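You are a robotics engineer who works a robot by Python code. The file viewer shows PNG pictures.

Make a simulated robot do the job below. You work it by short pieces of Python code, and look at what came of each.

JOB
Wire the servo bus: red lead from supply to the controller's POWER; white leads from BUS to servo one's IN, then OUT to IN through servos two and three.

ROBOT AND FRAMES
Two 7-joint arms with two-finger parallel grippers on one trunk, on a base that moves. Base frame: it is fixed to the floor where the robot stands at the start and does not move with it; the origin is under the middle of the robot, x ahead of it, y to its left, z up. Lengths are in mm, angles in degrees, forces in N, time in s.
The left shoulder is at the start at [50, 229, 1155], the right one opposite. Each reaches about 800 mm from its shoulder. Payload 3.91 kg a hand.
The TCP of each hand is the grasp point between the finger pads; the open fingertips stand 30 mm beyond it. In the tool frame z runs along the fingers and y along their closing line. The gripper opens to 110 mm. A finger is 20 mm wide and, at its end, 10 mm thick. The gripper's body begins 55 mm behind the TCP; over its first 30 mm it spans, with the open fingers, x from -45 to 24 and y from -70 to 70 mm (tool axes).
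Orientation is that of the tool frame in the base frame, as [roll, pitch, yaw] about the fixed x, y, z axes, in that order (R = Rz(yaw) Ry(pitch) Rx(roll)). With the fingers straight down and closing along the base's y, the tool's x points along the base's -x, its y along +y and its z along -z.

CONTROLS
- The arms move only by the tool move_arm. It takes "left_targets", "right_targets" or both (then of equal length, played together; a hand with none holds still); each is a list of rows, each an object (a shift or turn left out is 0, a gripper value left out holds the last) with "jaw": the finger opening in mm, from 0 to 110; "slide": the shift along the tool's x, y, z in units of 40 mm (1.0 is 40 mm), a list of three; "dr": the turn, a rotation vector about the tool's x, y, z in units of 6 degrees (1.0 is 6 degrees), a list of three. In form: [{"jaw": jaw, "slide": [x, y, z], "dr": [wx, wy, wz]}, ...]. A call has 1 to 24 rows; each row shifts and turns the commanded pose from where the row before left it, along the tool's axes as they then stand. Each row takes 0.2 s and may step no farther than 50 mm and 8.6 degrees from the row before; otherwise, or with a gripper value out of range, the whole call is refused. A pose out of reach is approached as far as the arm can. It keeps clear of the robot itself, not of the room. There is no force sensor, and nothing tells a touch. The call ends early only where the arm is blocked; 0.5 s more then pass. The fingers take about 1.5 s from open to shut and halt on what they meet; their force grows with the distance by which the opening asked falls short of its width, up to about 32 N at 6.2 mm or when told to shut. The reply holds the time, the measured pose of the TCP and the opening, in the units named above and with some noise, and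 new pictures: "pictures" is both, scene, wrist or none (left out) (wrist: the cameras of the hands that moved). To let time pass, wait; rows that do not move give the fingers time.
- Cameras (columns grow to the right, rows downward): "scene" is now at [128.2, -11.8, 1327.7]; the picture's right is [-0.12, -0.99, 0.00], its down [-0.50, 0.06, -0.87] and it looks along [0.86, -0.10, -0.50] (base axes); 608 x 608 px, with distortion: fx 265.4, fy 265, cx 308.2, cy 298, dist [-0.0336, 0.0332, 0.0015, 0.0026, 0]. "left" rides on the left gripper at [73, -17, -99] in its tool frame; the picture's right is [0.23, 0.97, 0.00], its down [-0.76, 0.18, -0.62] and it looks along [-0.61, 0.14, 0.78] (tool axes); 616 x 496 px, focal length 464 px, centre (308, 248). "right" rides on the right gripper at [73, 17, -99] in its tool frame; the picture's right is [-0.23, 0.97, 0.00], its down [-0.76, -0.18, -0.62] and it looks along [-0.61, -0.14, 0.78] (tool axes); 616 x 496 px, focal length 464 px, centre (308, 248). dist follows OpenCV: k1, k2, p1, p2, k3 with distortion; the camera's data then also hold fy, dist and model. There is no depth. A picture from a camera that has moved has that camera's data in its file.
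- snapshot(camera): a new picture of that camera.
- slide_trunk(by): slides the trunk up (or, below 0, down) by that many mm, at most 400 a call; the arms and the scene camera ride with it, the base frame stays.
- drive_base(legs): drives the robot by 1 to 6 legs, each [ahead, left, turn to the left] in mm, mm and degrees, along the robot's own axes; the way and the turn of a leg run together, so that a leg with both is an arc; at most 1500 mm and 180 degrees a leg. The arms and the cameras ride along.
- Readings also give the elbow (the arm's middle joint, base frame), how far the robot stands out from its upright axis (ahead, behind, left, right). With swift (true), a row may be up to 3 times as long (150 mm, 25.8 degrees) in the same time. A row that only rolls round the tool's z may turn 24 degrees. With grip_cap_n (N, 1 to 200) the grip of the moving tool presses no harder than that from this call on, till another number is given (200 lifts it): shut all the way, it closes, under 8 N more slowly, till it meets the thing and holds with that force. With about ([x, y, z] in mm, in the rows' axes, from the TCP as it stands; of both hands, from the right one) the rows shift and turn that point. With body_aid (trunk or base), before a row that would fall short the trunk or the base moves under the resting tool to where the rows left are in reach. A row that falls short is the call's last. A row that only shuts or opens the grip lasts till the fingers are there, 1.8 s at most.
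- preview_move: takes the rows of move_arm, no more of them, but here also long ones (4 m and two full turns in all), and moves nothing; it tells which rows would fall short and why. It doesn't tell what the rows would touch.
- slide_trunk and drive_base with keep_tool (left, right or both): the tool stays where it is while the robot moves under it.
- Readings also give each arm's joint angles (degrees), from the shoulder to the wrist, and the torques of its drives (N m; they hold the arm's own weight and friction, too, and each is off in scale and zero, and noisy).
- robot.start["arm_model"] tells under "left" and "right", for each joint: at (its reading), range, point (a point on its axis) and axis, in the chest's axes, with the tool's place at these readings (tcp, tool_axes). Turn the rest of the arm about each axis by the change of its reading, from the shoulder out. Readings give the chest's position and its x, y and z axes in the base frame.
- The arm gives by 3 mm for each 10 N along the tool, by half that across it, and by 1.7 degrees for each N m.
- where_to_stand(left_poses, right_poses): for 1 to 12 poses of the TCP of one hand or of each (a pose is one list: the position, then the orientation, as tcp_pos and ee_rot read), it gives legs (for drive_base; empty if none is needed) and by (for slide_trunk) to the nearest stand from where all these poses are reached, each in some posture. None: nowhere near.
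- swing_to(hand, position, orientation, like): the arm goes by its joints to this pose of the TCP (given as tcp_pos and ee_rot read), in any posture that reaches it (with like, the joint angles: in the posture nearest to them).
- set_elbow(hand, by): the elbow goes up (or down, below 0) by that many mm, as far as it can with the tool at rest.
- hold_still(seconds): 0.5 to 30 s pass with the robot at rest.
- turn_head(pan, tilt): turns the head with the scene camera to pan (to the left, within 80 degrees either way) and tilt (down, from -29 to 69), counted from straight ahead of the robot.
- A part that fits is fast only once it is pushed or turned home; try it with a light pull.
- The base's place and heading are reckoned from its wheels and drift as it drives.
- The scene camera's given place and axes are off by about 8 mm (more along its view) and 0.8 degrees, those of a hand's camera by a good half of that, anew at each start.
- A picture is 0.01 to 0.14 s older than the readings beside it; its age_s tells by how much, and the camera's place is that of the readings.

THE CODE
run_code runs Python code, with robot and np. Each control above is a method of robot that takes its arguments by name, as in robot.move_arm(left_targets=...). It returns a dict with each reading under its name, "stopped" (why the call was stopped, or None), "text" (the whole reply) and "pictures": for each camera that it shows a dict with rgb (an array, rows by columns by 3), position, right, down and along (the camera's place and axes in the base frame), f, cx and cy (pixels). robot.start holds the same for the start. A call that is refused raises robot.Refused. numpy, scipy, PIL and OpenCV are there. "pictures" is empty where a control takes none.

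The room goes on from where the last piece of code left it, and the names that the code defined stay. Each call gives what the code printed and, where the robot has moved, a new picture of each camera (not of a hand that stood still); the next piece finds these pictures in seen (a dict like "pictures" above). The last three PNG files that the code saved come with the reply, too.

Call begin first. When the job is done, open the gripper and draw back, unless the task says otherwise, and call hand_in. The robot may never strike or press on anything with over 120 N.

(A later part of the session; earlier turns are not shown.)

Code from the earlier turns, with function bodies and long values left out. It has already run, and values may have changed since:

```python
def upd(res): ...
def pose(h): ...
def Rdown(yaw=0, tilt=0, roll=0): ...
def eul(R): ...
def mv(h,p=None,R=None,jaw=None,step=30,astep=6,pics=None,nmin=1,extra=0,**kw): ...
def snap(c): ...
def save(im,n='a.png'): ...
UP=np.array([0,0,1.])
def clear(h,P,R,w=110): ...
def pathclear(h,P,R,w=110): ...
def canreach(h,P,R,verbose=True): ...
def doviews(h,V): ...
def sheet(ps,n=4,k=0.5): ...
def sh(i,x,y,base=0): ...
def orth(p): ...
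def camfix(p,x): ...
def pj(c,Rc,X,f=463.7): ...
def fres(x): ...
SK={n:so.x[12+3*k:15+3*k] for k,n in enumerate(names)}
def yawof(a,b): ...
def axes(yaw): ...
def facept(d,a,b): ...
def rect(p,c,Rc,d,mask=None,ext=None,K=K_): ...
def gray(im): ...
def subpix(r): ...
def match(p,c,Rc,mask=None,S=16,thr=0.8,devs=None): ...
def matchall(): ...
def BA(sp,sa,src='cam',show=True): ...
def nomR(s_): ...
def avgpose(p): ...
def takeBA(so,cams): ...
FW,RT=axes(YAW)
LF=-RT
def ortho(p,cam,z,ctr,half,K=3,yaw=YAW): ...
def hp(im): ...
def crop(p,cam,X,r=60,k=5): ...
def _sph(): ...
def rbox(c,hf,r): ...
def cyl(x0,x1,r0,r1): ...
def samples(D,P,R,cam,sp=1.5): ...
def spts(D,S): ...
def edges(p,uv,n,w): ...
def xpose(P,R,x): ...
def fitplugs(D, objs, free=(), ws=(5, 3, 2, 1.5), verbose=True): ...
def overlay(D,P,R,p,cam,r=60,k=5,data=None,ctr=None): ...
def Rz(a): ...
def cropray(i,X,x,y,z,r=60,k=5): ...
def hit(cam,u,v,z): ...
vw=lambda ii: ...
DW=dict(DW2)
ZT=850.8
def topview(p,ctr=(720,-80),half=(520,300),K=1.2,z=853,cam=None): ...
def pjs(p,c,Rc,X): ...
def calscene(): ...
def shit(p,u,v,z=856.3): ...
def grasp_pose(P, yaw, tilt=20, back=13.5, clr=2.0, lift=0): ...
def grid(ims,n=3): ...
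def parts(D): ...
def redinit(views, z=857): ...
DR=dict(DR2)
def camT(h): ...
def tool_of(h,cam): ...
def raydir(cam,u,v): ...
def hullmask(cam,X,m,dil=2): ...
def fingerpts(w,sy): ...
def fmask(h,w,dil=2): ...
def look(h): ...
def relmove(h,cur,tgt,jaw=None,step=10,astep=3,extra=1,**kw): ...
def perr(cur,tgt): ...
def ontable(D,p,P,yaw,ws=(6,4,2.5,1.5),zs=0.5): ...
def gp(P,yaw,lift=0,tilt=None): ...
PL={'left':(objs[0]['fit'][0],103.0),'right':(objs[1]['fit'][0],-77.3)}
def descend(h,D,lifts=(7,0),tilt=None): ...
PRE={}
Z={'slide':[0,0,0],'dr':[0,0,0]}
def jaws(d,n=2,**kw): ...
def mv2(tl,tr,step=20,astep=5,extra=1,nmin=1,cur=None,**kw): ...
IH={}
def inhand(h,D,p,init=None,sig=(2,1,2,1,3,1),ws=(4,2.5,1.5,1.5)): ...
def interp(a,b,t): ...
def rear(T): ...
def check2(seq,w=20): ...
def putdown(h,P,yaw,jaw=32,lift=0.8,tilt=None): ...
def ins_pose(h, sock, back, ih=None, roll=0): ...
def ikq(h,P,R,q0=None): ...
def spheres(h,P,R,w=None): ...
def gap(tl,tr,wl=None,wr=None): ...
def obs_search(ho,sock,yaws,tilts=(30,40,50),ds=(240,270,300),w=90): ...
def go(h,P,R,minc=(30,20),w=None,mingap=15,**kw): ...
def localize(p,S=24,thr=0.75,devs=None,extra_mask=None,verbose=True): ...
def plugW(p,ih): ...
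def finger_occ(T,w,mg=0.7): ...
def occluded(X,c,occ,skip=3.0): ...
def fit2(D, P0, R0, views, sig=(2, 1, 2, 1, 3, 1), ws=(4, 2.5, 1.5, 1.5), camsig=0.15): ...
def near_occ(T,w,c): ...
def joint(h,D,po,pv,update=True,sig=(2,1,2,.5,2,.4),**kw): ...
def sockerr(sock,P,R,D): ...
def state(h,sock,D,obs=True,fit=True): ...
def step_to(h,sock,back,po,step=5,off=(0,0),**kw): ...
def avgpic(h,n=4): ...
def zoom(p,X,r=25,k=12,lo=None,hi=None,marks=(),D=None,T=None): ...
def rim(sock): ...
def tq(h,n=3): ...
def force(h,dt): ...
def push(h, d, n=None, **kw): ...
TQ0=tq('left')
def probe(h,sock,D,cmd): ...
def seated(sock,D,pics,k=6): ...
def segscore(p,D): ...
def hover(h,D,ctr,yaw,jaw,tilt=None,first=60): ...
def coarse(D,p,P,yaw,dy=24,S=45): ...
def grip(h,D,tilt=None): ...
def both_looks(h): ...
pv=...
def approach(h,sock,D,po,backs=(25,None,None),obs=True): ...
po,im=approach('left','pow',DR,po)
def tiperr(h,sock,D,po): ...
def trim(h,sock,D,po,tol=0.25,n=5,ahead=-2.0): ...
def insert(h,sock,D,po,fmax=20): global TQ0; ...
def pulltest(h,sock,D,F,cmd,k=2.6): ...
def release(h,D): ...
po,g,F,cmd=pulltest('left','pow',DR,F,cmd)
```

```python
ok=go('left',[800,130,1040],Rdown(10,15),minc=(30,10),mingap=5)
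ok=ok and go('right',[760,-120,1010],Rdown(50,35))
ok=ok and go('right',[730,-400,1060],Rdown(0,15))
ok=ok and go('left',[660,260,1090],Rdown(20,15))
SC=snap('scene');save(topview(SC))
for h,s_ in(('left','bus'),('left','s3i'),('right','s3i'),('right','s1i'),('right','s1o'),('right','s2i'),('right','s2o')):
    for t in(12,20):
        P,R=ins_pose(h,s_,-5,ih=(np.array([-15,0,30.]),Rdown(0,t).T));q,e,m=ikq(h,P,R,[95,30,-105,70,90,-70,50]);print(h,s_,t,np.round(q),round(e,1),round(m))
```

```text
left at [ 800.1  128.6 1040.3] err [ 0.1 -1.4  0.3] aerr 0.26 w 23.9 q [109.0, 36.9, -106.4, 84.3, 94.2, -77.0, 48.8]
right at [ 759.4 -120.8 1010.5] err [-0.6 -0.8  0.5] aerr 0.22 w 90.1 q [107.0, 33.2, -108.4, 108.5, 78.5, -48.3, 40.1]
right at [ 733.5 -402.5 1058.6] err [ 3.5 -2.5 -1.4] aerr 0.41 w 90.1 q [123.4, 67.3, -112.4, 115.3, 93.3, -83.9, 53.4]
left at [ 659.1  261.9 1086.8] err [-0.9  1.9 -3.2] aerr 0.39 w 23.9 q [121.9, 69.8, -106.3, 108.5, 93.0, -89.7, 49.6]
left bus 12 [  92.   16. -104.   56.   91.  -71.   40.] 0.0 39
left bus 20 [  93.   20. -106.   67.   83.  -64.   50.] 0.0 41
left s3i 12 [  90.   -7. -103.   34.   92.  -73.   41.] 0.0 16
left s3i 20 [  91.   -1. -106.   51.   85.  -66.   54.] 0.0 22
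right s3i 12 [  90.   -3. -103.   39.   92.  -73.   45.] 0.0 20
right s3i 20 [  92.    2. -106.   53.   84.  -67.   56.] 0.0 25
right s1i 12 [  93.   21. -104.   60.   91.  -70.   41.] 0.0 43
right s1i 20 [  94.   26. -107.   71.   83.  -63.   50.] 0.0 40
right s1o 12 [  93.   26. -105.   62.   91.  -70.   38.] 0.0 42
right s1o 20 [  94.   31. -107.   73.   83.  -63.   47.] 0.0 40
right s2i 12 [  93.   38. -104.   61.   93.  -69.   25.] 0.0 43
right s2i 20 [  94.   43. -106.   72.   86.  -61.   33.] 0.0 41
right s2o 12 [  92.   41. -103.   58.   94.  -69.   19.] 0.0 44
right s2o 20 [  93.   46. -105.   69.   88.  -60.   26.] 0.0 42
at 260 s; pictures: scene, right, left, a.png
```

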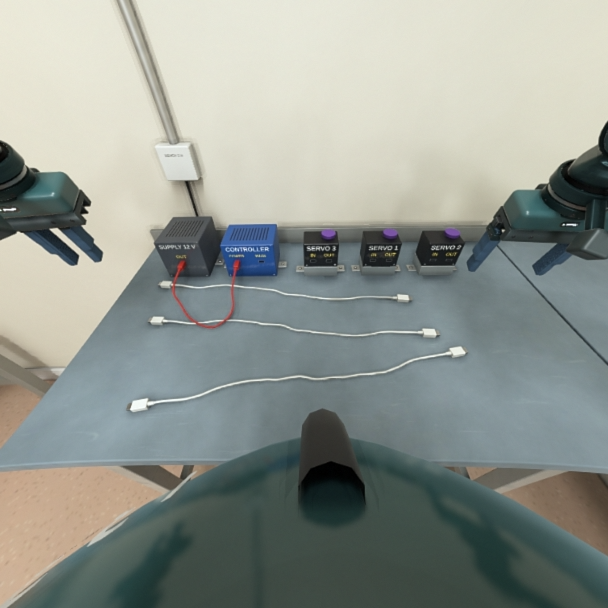

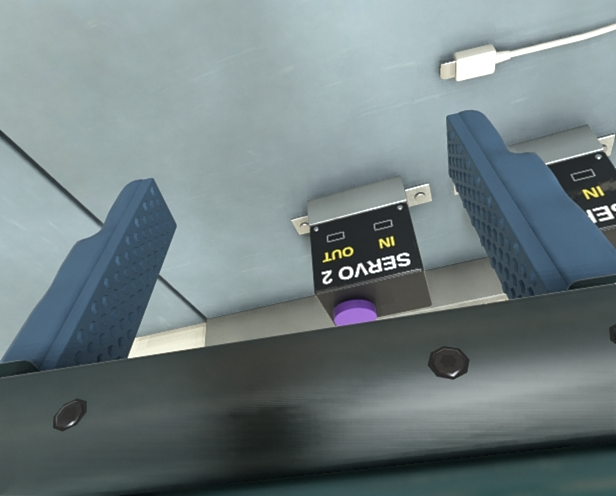

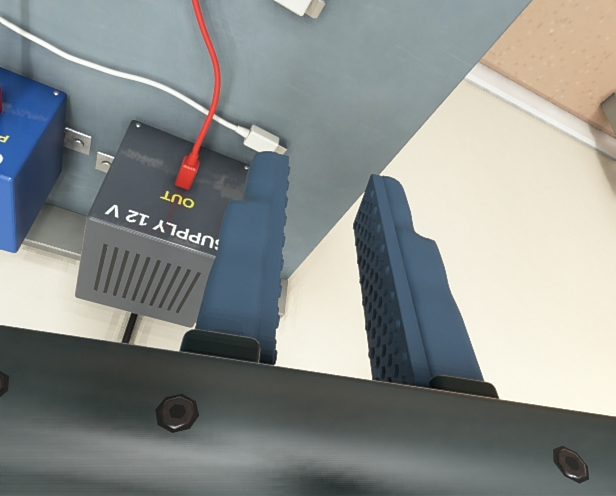

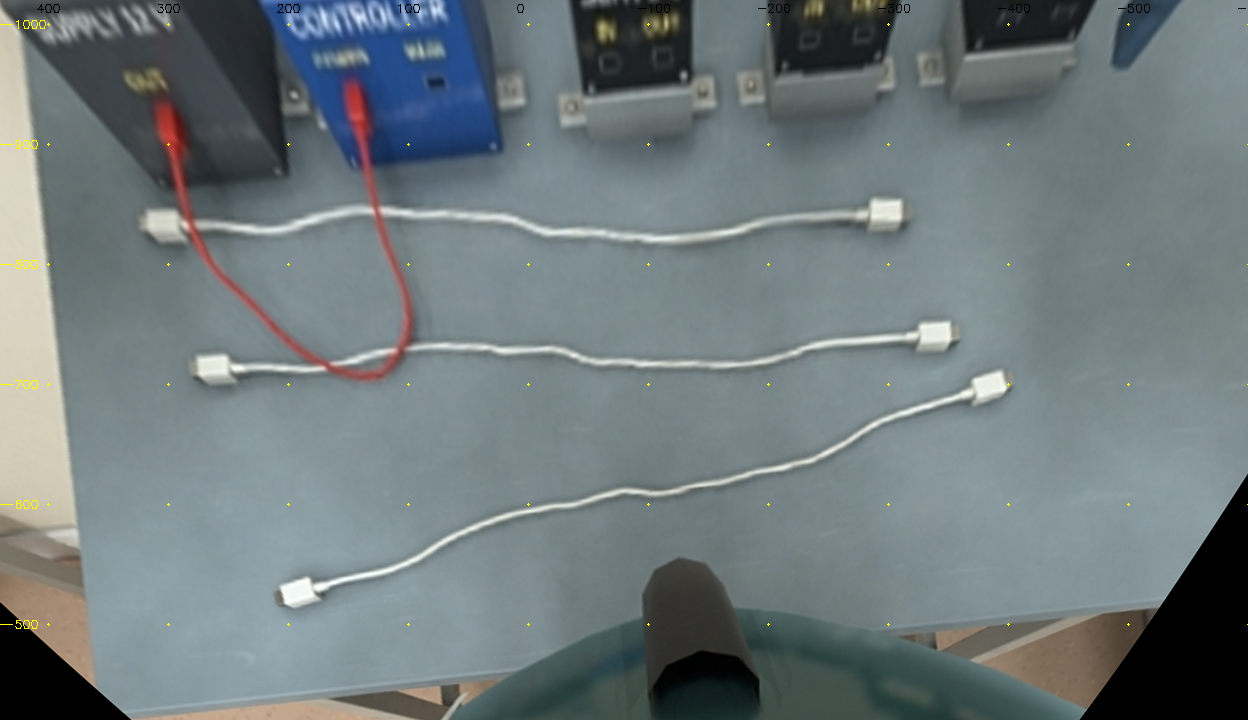

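```python
def pick_prepare(h,D,ctr,yaw,jaw=34,tilt=None):
    im1=hover(h,D,ctr,yaw,jaw,tilt)
    if im1 is None: return None
    if not go(h,*gp(*PL[h],22,tilt),jaw=jaw,minc=(20,5),extra=3,step=15): return None
    return im1
im1=pick_prepare('right',DW,(696,-382),-70)
if im1 is not None:
    p=look('right');_,_,im=ontable(DW,p,*PL['right'],ws=(4,2.5,1.5));save(grid([im1,im],2))
```

```text
right at [ 684.  -349.4  944. ] err [-0.8   1.84  0.78] aerr 0.31 w 50.1 q [111.1, 52.4, -120.7, 120.4, 86.7, -81.2, 143.2]
coarse [ 700.73 -398.16  856.38] -73.0 0.84
n 95 med res px 0.18 dx [array([-0.02,  0.11,  0.75, -0.32, -0.94, -0.48])] sd [0.34 0.09 0.39 0.59 0.62 0.29]
plug [ 700.83 -398.1   857.13] [ -0.32  -0.94 -73.47]
right at [ 695.2 -379.6  904.9] err [ 0.27 -1.38 -0.32] aerr 0.47 w 34.0 q [106.6, 55.1, -123.3, 116.8, 81.9, -78.0, 141.9]
n 114 med res px 0.19 dx [array([ 0.19, -1.33,  0.74, -0.13, -0.48, -0.34])] sd [0.31 0.09 0.36 0.63 0.66 0.26]
plug [ 699.61 -398.66  857.13] [ -0.13  -0.48 -73.82]
at 264 s; pictures: scene, right, a.png
```

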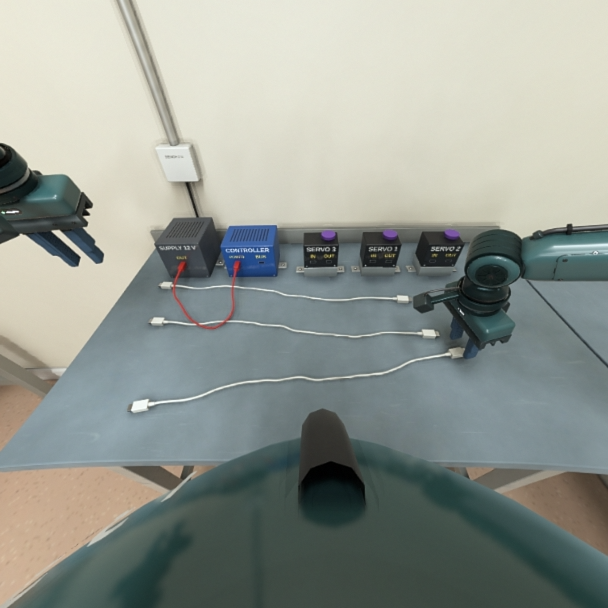

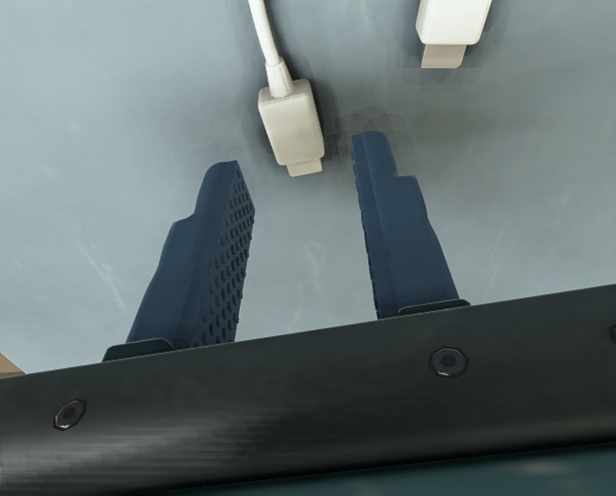

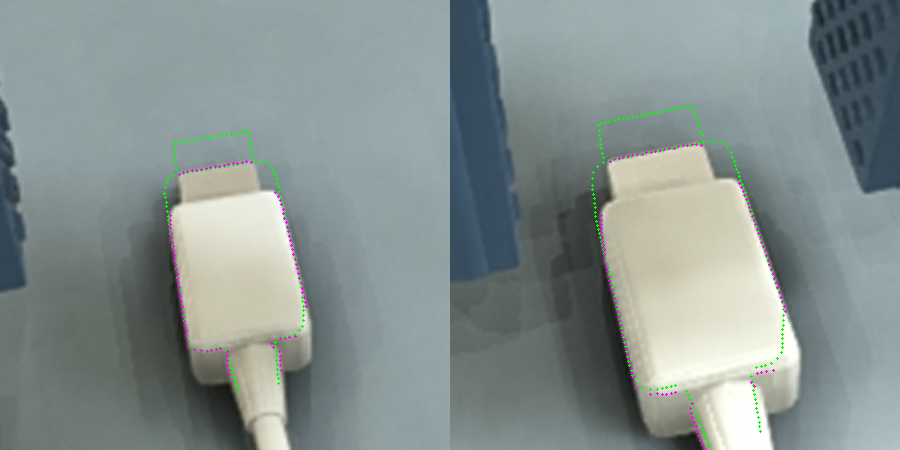

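```python
def edgescore(D,P,R,p,cam,mask):
    S=samples(D,P,R,cam);uv=pj(*cam,spts(D,S)@R.T+P);e,ok=edges(p,uv,S[:,4:6],1.5)
    vis=(uv[:,0]>3)&(uv[:,0]<612)&(uv[:,1]>3)&(uv[:,1]<492)&(mask[np.clip(uv[:,1].round().astype(int),0,495),np.clip(uv[:,0].round().astype(int),0,615)]>0)
    return float((ok&vis&(np.linalg.norm(e-uv,axis=1)<0.8)).sum()/max(vis.sum(),1))
def ontable(D,p,P,yaw,ws=(4,2.5,1.5),zs=0.5,offs=(0,)):
    best=None
    for attempt in(offs,(-6,-4,-2,2,4)):
        for a in attempt:
            P1=np.array([P[0],P[1],ZT+D['Hb']/2])+axes(yaw)[0]*a;o=dict(P=P1,R=Rz(yaw),views=[(p,p['cam'],p['mask'])],sig=[5,5,zs,1,.7,6])
            try: _,data=fitplugs(D,[o],ws=ws,verbose=False)
            except Exception as e: continue
            sc=edgescore(D,*o['fit'],p,p['cam'],p['mask'])
            if best is None or sc>best[0]: best=(sc,o['fit'],data)
        if best and best[0]>0.75: break
    sc,(P,R),data=best;print('plug',P,eul(R),'score %.2f'%sc)
    return P,eul(R)[2],overlay(D,P,R,p,p['cam'],r=75,k=3,data=data)
P,yaw,im=ontable(DW,p,*PL['right']);PL['right']=(P,yaw);save(im)
```

```text
plug [ 698.03 -393.01  856.8 ] [ -0.05   0.63 -73.51] score 0.95
at 264 s; pictures: a.png
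```

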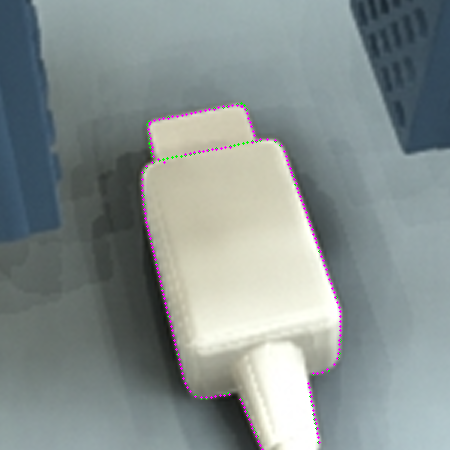

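```python
PRE['right'],im0=descend('right',DW,lifts=(9,0))
im1=grip('right',DW)
mv('right',pose('right')[0]+[0,0,50],step=10)
p=look('right');_,im2=joint('right',DW,p,None,update=False,sig=(.4,.5,.4,.5,1,.4))
save(grid([im1,im2],2))
```

```text
plug [ 698.03 -393.03  856.78] [ -0.07   0.62 -73.52] score 0.95
plug [ 698.58 -392.81  856.44] [ -0.58   1.1  -73.64] score 0.93
plug [ 699.05 -392.46  856.86] [ -0.14   0.98 -73.59] score 0.88
right left to go [-0.01  1.35 -0.85 -0.16 -0.04  0.12] plug in tool [-13.45   0.41  30.62] tq [9.0, -0.89, 6.1, 0.58, -0.09, -0.21, -0.04]
plug [ 698.95 -392.33  856.48] [ -0.53   1.3  -73.69] score 0.91
pre-grip plug in tool [-14.24   0.51  29.71] yaw off 0.1
widths 23.9 22.1 None
widths 23.9 15.7 None
n [164] med res 0.13 dx [ 0.01 -0.29  0.26 -0.36  1.3  -0.55] sd [0.22 0.15 0.21 0.35 0.28 0.09] cam [ 0.02  0.01 -0.04]
in hand [-14.31  -0.22  29.42] rel [-0.37  1.61 -0.55] world [ 698.18 -391.92  857.18] [ -0.5    1.39 -73.77]
right at [ 692.8 -373.3  933.1] err [1.1 0.6 0. ] aerr 0.00 w 15.7 q [106.9, 56.2, -117.8, 118.3, 84.2, -83.3, 141.7]
n [148] med res 0.21 dx [ 0.41 -0.4  -0.19  0.02  0.9  -0.51] sd [0.25 0.16 0.24 0.42 0.32 0.1 ] cam [0.02 0.07 0.03]
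in hand [-14.65  -0.34  30.02] rel [ 0.02  1.22 -0.51] world [ 698.72 -392.24  906.45] [ -0.08   0.97 -73.73]
at 270 s; pictures: scene, right, a.png
```

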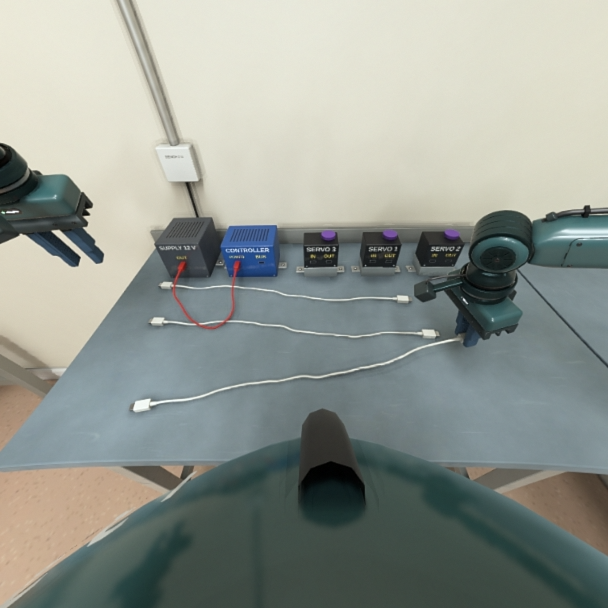

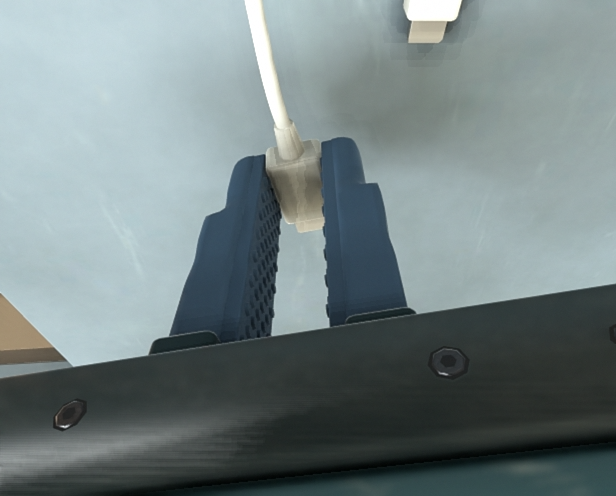

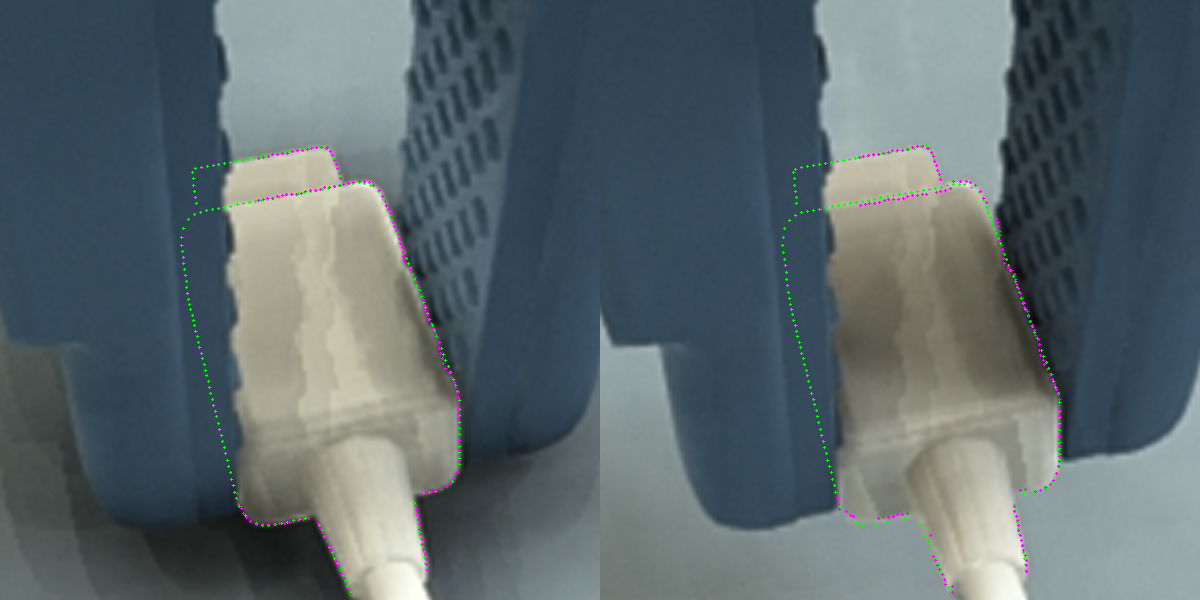

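```python
ok=go('right',*gp([690,-385],-76,110),step=20)
ok=ok and go('right',*gp([590,-425],-88,100),step=15)
ok=ok and go('right',*gp([578,-445],-87,30),step=15,minc=(20,20))
SC=snap('scene');save(topview(SC))
```

```text
right at [ 683.  -365.5  992.1] err [-1.98 -0.62 -1.12] aerr 0.32 w 15.7 q [114.4, 56.4, -114.3, 120.1, 92.5, -90.2, 144.2]
right at [ 592.6 -405.2  982.5] err [ 3.32 -0.92 -0.72] aerr 0.64 w 15.6 q [117.8, 71.9, -116.6, 138.3, 92.0, -94.8, 159.7]
right at [ 577.5 -422.8  915.7] err [0.59 1.49 2.48] aerr 0.54 w 15.6 q [107.8, 76.6, -122.9, 140.7, 75.6, -88.2, 159.3]
at 275 s; pictures: scene, right, a.png
```

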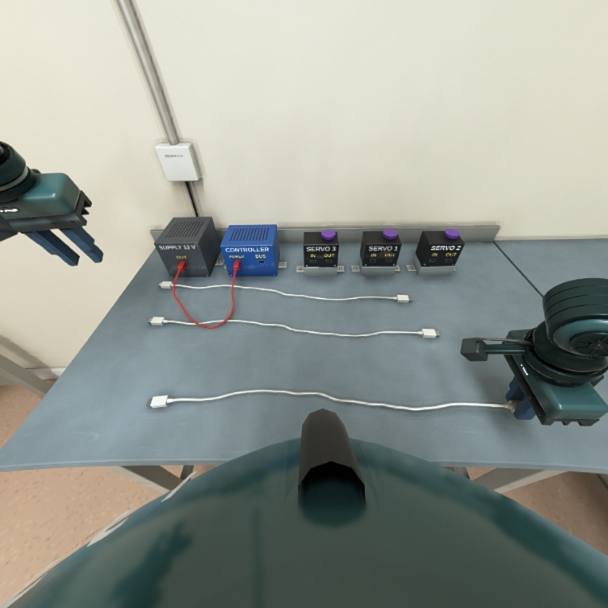

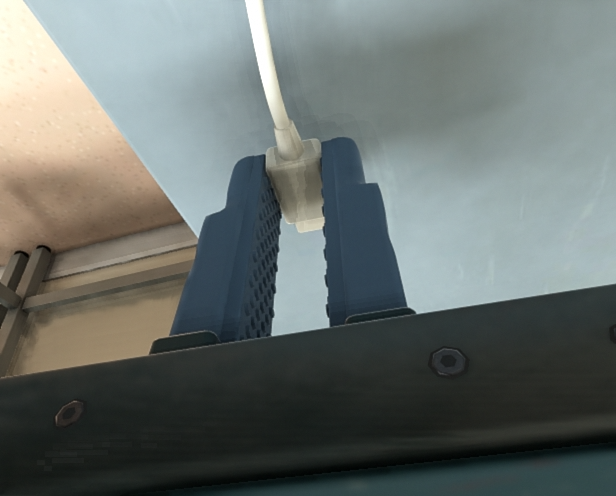

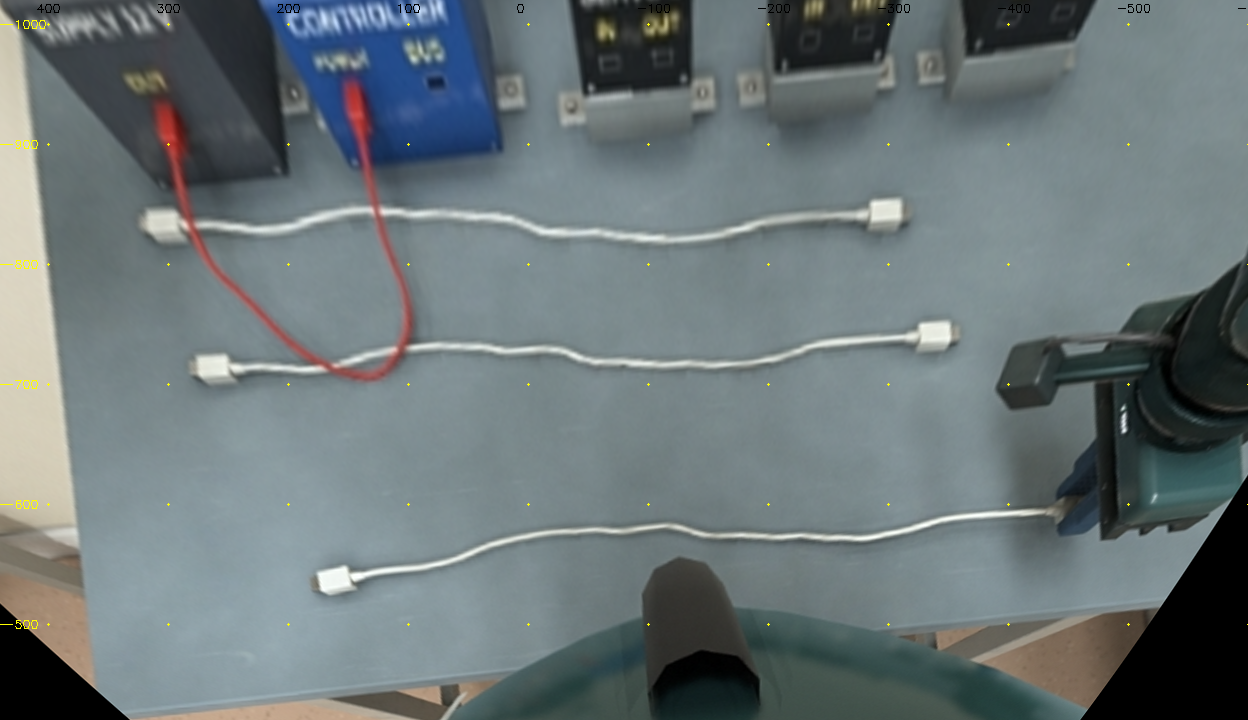

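```python
go('right',*gp([590,-446],-80,14),step=10,minc=(10,20))
p=putdown('right',[590,-446],-80,jaw=32,lift=1.2)
mv('right',pose('right')[0]+[8,0,60],step=12)
im1=pick_prepare('right',DW,(739,-337),-88)
im2=pick_prepare('left',DW,(712,262),90)
save(grid([i for i in(im1,im2) if i is not None],2))
```

```text
right at [ 585.8 -425.6  896.5] err [-0.6  -0.02 -0.72] aerr 0.23 w 15.6 q [105.0, 76.0, -124.4, 138.6, 71.6, -84.8, 151.6]
[ 0.14 -2.3  -0.98 -0.17  0.24 -0.11]
widths 23.9 31.9 None
right at [ 593.5 -423.9  945. ] err [0.3 0.1 0.4] aerr 0.00 w 31.9 q [107.8, 77.5, -115.3, 139.4, 80.0, -92.0, 149.0]
right at [ 737.2 -303.9  940.9] err [-0.66  0.38 -2.32] aerr 0.47 w 49.8 q [100.6, 40.6, -109.7, 102.2, 90.4, -87.3, 156.0]
coarse [ 737.12 -353.41  856.38] -89.5 0.82
plug [ 738.21 -347.88  856.62] [ -0.14   0.75 -87.69] score 0.99
right at [ 736.9 -329.6  904.7] err [-0.48 -2.44 -0.52] aerr 0.34 w 33.7 q [96.9, 44.2, -111.6, 102.8, 85.5, -83.1, 154.1]
left at [713.3 228.4 946.8] err [ 1.3  -0.86  3.58] aerr 0.33 w 49.8 q [104.9, 49.2, -115.7, 93.5, 89.2, -82.0, 125.6]
coarse [708.55 271.48 856.38] 93.0 0.82
plug [708.86 271.13 856.7 ] [ 0.31  0.91 92.76] score 0.98
left at [708.9 251.6 905.9] err [-0.96  1.18  0.68] aerr 0.28 w 34.0 q [100.0, 50.5, -116.9, 90.8, 86.1, -78.0, 125.8]
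at 288 s; pictures: scene, right, left, a.png
```

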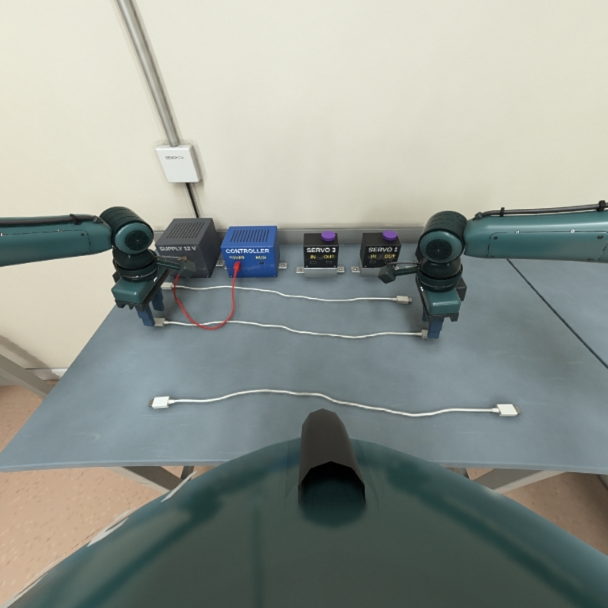

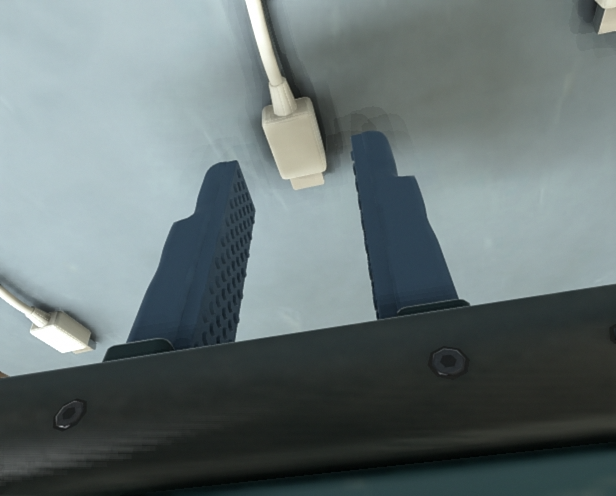

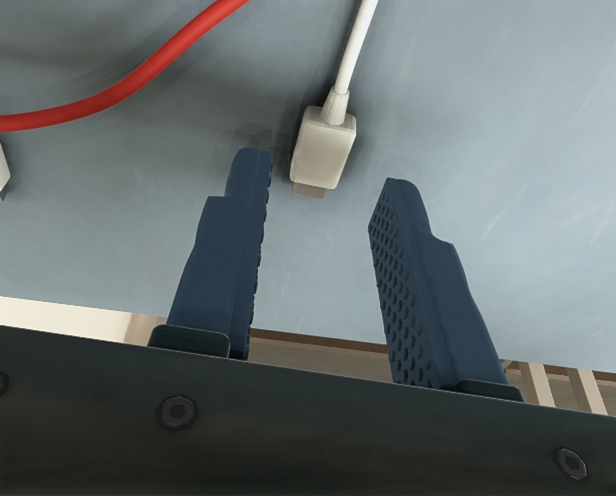

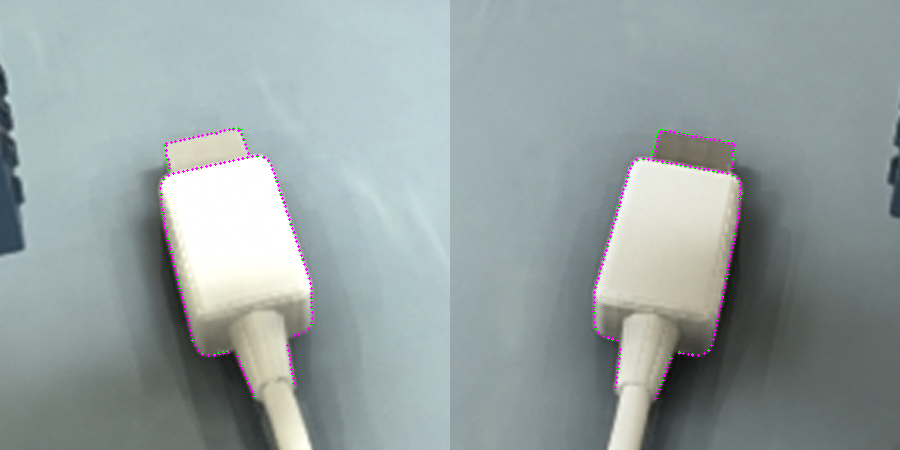

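```python
ims=[]
for h in('right','left'):
    PRE[h],im0=descend(h,DW,lifts=(9,0))
for h in('right','left'): ims.append(grip(h,DW))
save(grid(ims,2))
seq=[(gp([707,271],93,12),gp([738,-348],-88,14)),(gp([625,262],95,14),gp([660,-358],-88,25)),(gp([612,150],92,14),gp([662,-472],-84,16))]
check2(seq)
```

```text
plug [ 737.12 -348.51  856.36] [ -0.45   0.87 -87.58] score 0.97
plug [ 738.19 -347.74  856.12] [ -0.52   1.29 -87.59] score 0.97
plug [ 738.39 -348.04  856.98] [ -0.46   1.26 -87.5 ] score 0.97
right left to go [ 0.62  0.72 -1.07  0.01 -0.12  0.22] plug in tool [-13.92   0.79  30.88] tq [10.84, 0.11, 6.53, 0.43, -0.09, -0.16, -0.08]
plug [707.62 270.86 857.42] [ 0.5   1.19 92.77] score 0.95
plug [707.27 270.42 856.92] [ 0.69  1.44 92.85] score 0.97
plug [707.8  269.71 857.17] [ 0.65  1.44 92.87] score 0.99
left left to go [ 0.46 -0.02  0.39 -0.34  0.25  0.08] plug in tool [-14.74  -0.32  29.49] tq [12.65, -1.23, 4.67, -0.13, -0.25, -0.05, -0.04]
plug [ 737.79 -347.87  856.43] [ -0.36   1.2  -87.58] score 0.98
pre-grip plug in tool [-15.45  -1.34  30.53] yaw off 0.2
widths 34.0 21.7 None
widths 34.0 15.8 None
n [156] med res 0.17 dx [-0.22 -0.32  0.11 -0.39  1.02 -0.47] sd [0.23 0.16 0.22 0.37 0.31 0.1 ] cam [ 0.03 -0.03 -0.02]
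in hand [-15.23  -0.25  30.35] rel [-0.39  0.91 -0.48] world [ 738.91 -347.61  856.54] [ -0.04   1.02 -88.26]
plug [707.53 270.04 856.84] [ 0.78  1.46 92.85] score 0.96
pre-grip plug in tool [-14.83  -0.34  29.79] yaw off -0.2
widths 21.6 15.8 None
widths 15.8 15.8 None
n [158] med res 0.14 dx [-0.3  -0.12  0.29  0.25  1.16  0.36] sd [0.22 0.16 0.21 0.35 0.3  0.1 ] cam [-0.01  0.04 -0.04]
in hand [-14.56   0.36  29.39] rel [0.25 1.12 0.36] world [706.79 269.8  857.24] [ 0.25  1.15 93.44]
gap 311 span [552, 552, 553, 553, 553, 553] clear [ 4 90] [  4 124]
gap 311 span [553, 553, 553, 553, 554, 554] clear [16 90] [ 18 124]
gap 313 span [554, 554, 555, 556, 556, 557] clear [ 18 173] [ 20 203]
5 every row is in reach
at 297 s; pictures: scene, right, left, a.png
```

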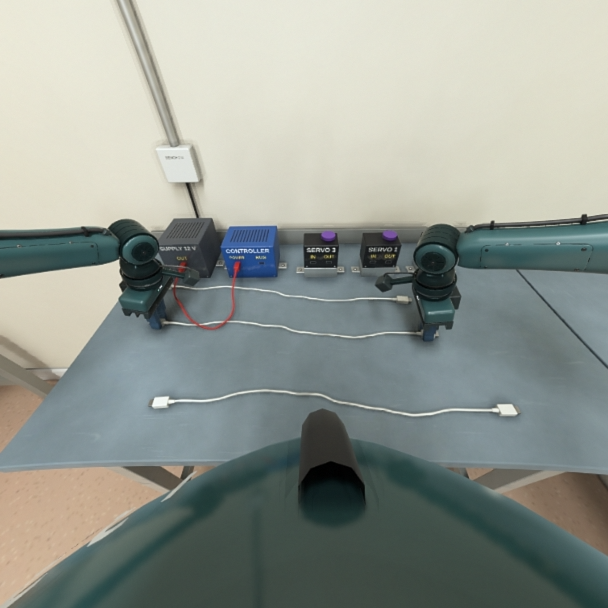

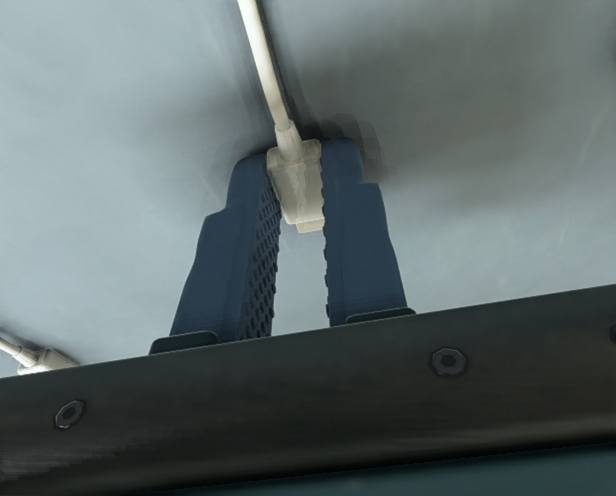

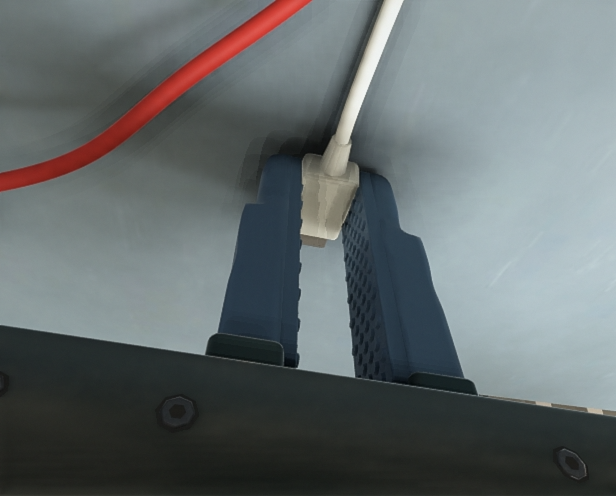

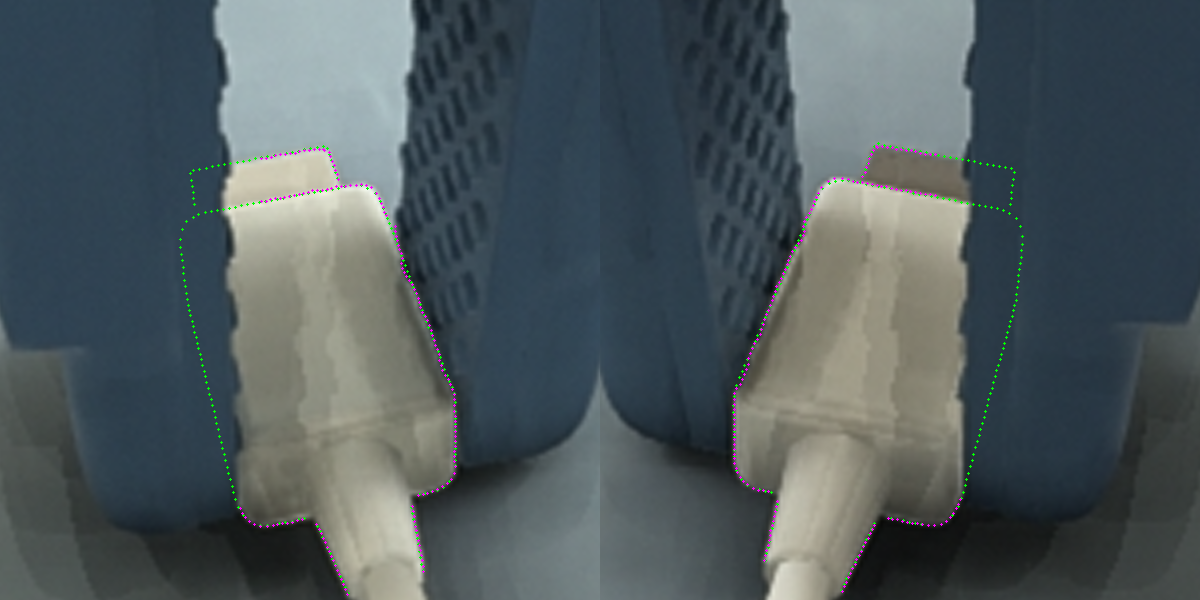

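```python
seq=[(gp([707,269],93,12),gp([738,-345],-88,14)),(gp([622,260],95,14),gp([660,-354],-88,25)),(gp([612,150],92,14),gp([662,-466],-84,16))]
for tl,tr in seq:
    if mv2(tl,tr,step=10,astep=4)['stopped']: break
SC=snap('scene');save(topview(SC))
```

```text
left [709.5 248.3 894.2] err [-1.41 -0.01  1.02  0.1   0.01 -0.1 ] w 15.8 [98.1, 49.8, -117.0, 90.2, 85.3, -76.2, 126.9]
right [ 737.3 -323.4  896.8] err [-0.02 -0.88  0.42 -0.09 -0.3  -0.34] w 15.7 [95.1, 43.0, -111.4, 101.7, 84.9, -82.6, 154.5]
left [623.7 240.2 898. ] err [ 0.11 -0.86 -0.78  0.07  0.3  -0.04] w 15.8 [104.5, 62.9, -120.0, 112.3, 81.0, -80.2, 137.4]
right [ 659.5 -332.   909.6] err [-0.22 -1.28 -1.38  0.2  -0.09  0.12] w 15.7 [100.2, 50.6, -112.8, 121.0, 84.9, -85.8, 165.6]
left [613.2 127.9 895.8] err [-0.48  1.38  1.42 -0.09 -0.3   0.04] w 15.8 [98.7, 47.7, -116.1, 118.3, 80.9, -81.2, 155.8]
right [ 659.9 -445.5  899.3] err [-0.07  0.12 -0.08 -0.12  0.18  0.16] w 15.7 [99.3, 71.7, -116.2, 122.3, 75.7, -83.3, 144.1]
at 303 s; pictures: scene, right, left, a.png
```

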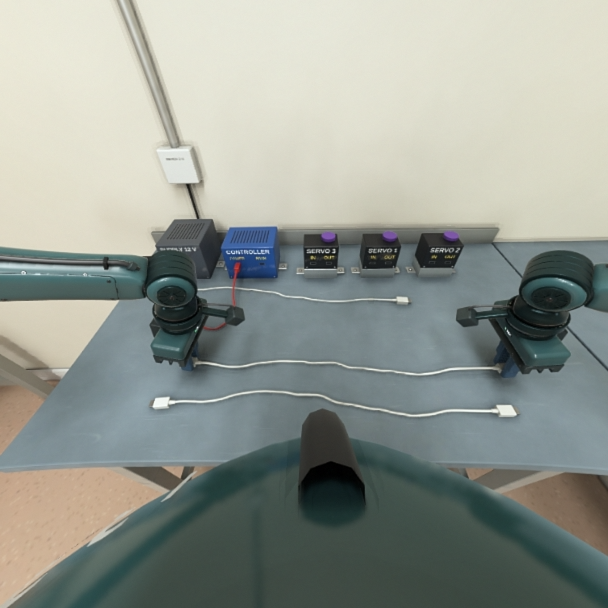

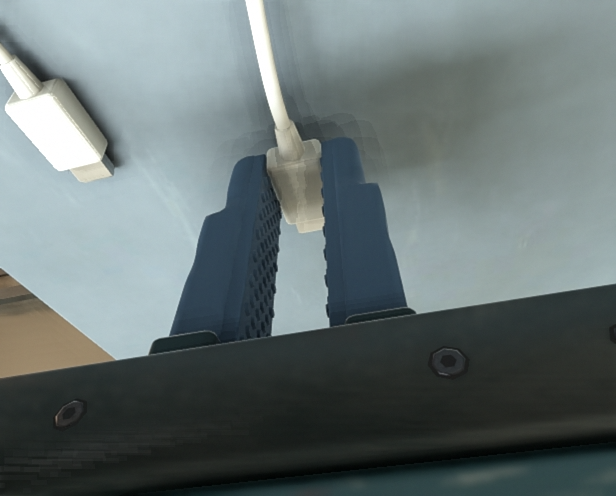

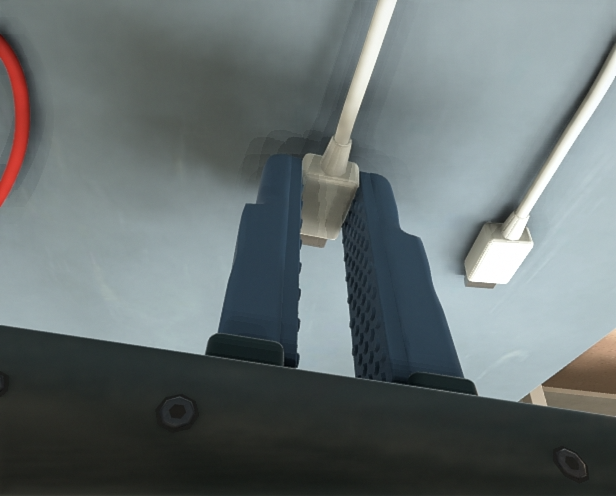

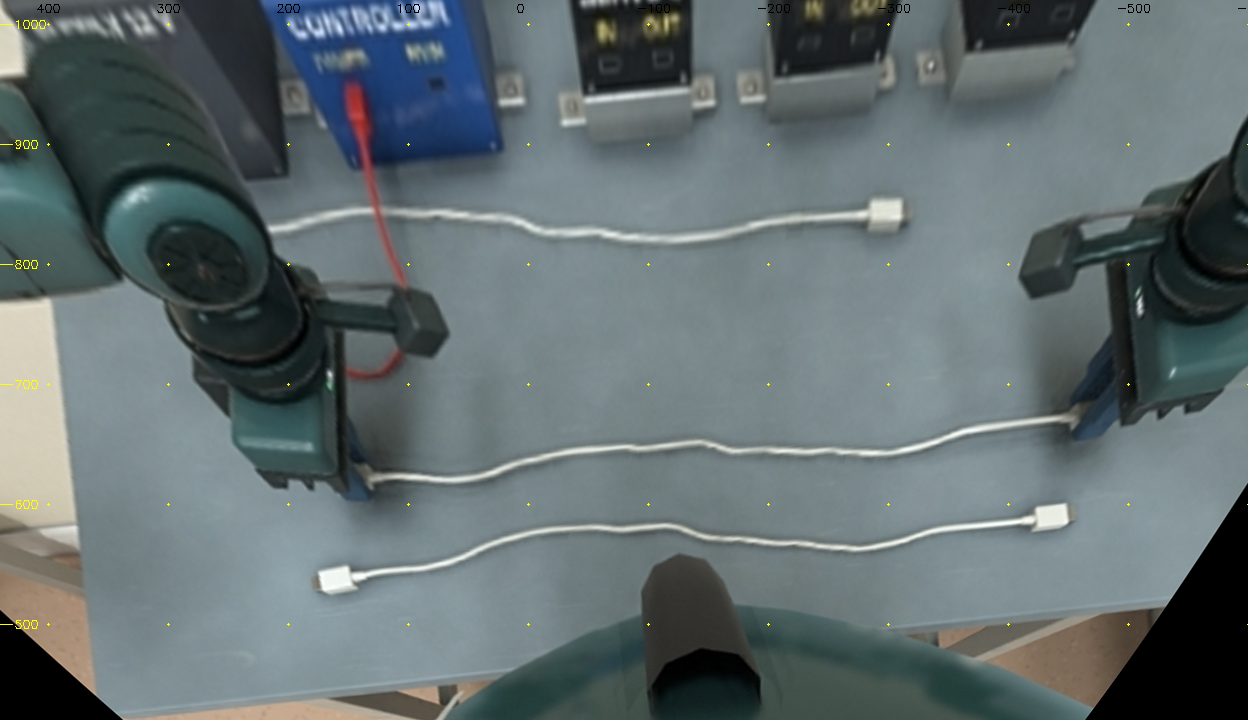

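```python
for P in([612,150],[615,90]): print(ikq('right',*gp(P,92,40),[95,0,-105,70,90,-70,-10]))
mv2(gp([615,90],92,12),gp([664,-526],-84,12),step=10)
putdown('left',[615,90],92,lift=1.2);putdown('right',[664,-526],-84,lift=1.2)
mv2(*[(pose(h)[0]+[0,0,70],pose(h)[1]) for h in('left','right')],step=12)
go('left',[670,230,1060],Rdown(30,15))
im1=pick_prepare('right',DW,(838,-296),-89)
if im1 is not None: save(im1)
```

```text
(array([  89.79,  -20.64, -100.25,   63.74,   94.47,  -68.78,   -0.49]), np.float64(0.0008076121848371795), np.float64(2.3555974495897694))
(array([  91.73,   -8.71, -101.25,   80.75,   92.59,  -66.95,    4.72]), np.float64(0.0009120986332685021), np.float64(14.294750118840449))
left [615.2  70.1 896.6] err [ 0.52 -0.82 -1.38  0.3   0.11  0.02] w 15.8 [96.4, 38.3, -112.7, 117.3, 82.3, -82.3, 164.1]
right [ 661.6 -504.   895.7] err [ 0.23 -1.38 -0.48  0.28  0.23 -0.24] w 15.7 [96.6, 80.9, -112.9, 119.3, 73.2, -83.2, 132.2]
[-0.12  1.14 -1.64 -0.12  0.08 -0.1 ]
widths 31.8 15.7 None
[-0.14  0.3  -1.59 -0.37  0.14 -0.04]
widths 31.8 31.7 None
left [616.3  68.7 954.5] err [-0.6  0.   0.8  0.   0.   0. ] w 31.8 [103.1, 39.3, -108.6, 119.1, 90.3, -87.9, 162.7]
right [ 661.2 -507.7  954. ] err [0.1 1.3 1.1 0.  0.  0. ] w 31.7 [101.5, 83.7, -105.8, 121.4, 79.6, -92.8, 129.1]
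left at [ 669.7  229.2 1059.1] err [-0.3 -0.8 -0.9] aerr 0.57 w 31.8 q [113.1, 65.0, -102.7, 110.8, 88.6, -88.7, 67.0]
right at [ 836.1 -261.9  941.1] err [-1.33  1.37 -2.12] aerr 0.45 w 49.4 q [94.1, 24.9, -102.8, 70.6, 89.7, -90.5, 141.4]
coarse [ 835.66 -313.49  856.38] -90.5 0.84
plug [ 836.71 -308.01  856.29] [ -0.45   0.39 -89.38] score 1.00
right at [ 837.1 -286.4  906.2] err [0.62 0.88 0.98] aerr 0.60 w 33.9 q [90.7, 28.1, -103.5, 71.3, 87.5, -87.0, 140.8]
at 319 s; pictures: scene, right, left, a.png
```

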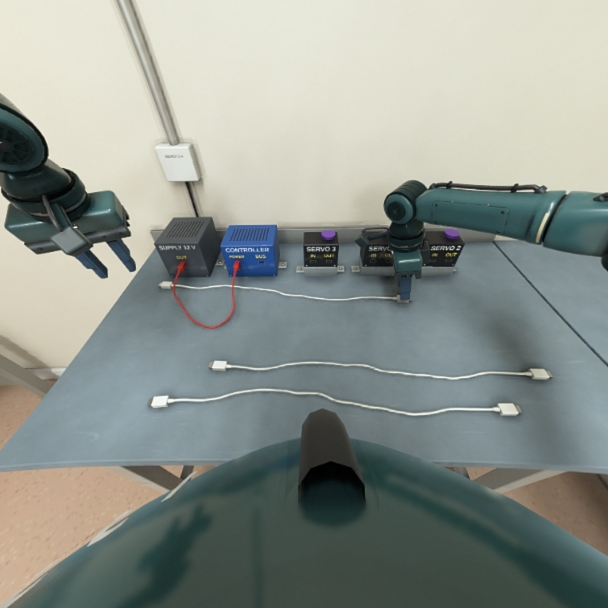

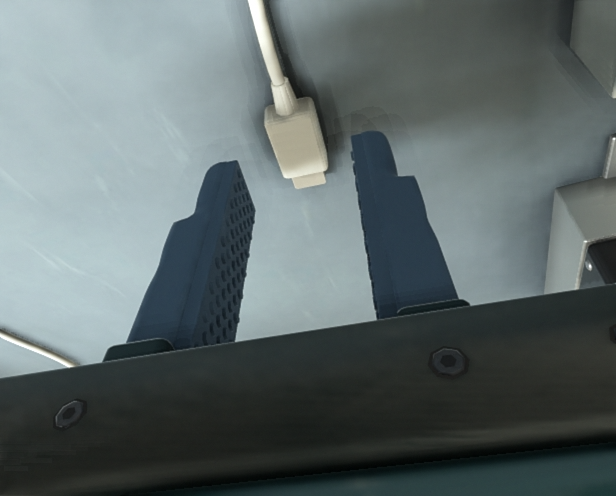

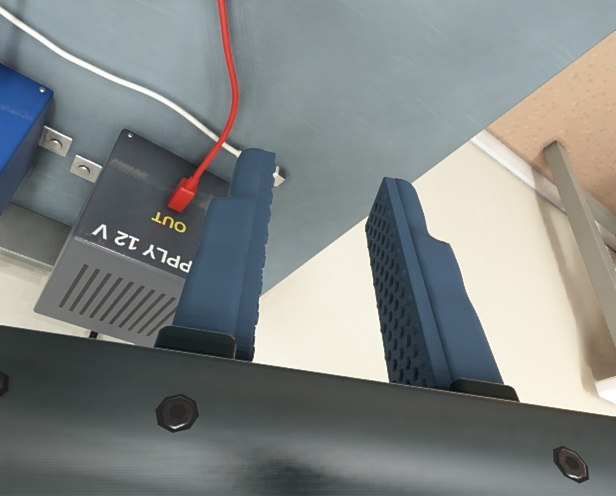

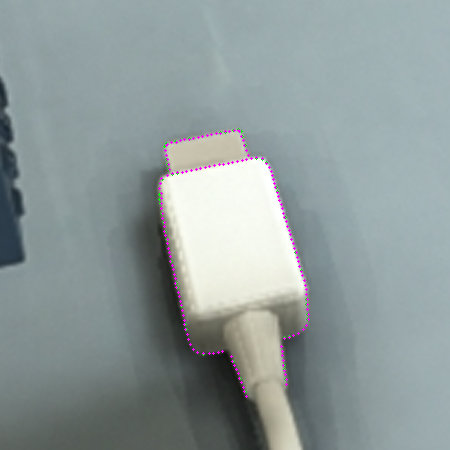

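```python
print(clear('right',*gp(*PL['right'],0),34))
PRE['right'],im0=descend('right',DW,lifts=(9,0))
im1=grip('right',DW)
mv('right',pose('right')[0]+[-5,0,25],step=8)
p=look('right');_,im2=joint('right',DW,p,None,update=False,sig=(.4,.5,.4,.5,1,.4))
save(grid([im1,im2],2))
```

```text
(4, 20)
plug [ 837.31 -307.65  856.09] [ -0.43   0.73 -89.43] score 0.97
plug [ 836.71 -307.93  856.55] [ -0.37   1.12 -89.36] score 0.98
plug [ 837.54 -307.15  856.52] [ -0.3    1.22 -89.4 ] score 0.98
right left to go [ 0.   -0.36 -1.01 -0.01  0.19 -0.17] plug in tool [-14.88  -0.16  31.5 ] tq [12.82, 0.42, 6.22, -0.02, -0.13, -0.13, -0.04]
plug [ 836.93 -307.25  856.76] [ -0.45   1.22 -89.43] score 0.98
pre-grip plug in tool [-14.8    0.    30.21] yaw off 0.2
widths 31.8 21.8 None
widths 31.8 15.7 None
n [161] med res 0.12 dx [-0.18 -0.26  0.24 -0.18  1.12 -0.28] sd [0.22 0.15 0.21 0.36 0.29 0.09] cam [ 0.02 -0.03 -0.03]
in hand [-14.65  -0.18  29.91] rel [-0.19  1.24 -0.28] world [ 836.85 -307.17  856.95] [ -0.29   1.12 -89.93]
right at [ 831.2 -286.6  907.8] err [0.1 0.3 0.2] aerr 0.00 w 15.7 q [90.5, 28.9, -102.7, 73.5, 86.5, -87.7, 142.1]
n [157] med res 0.12 dx [-0.18 -0.26  0.26 -0.15  1.02 -0.31] sd [0.22 0.15 0.21 0.36 0.29 0.09] cam [ 0.02 -0.03 -0.04]
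in hand [-14.66  -0.18  29.88] rel [-0.15  1.13 -0.31] world [ 831.49 -306.82  881.49] [ -0.21   1.03 -89.9 ]
at 325 s; pictures: scene, right, a.png
```

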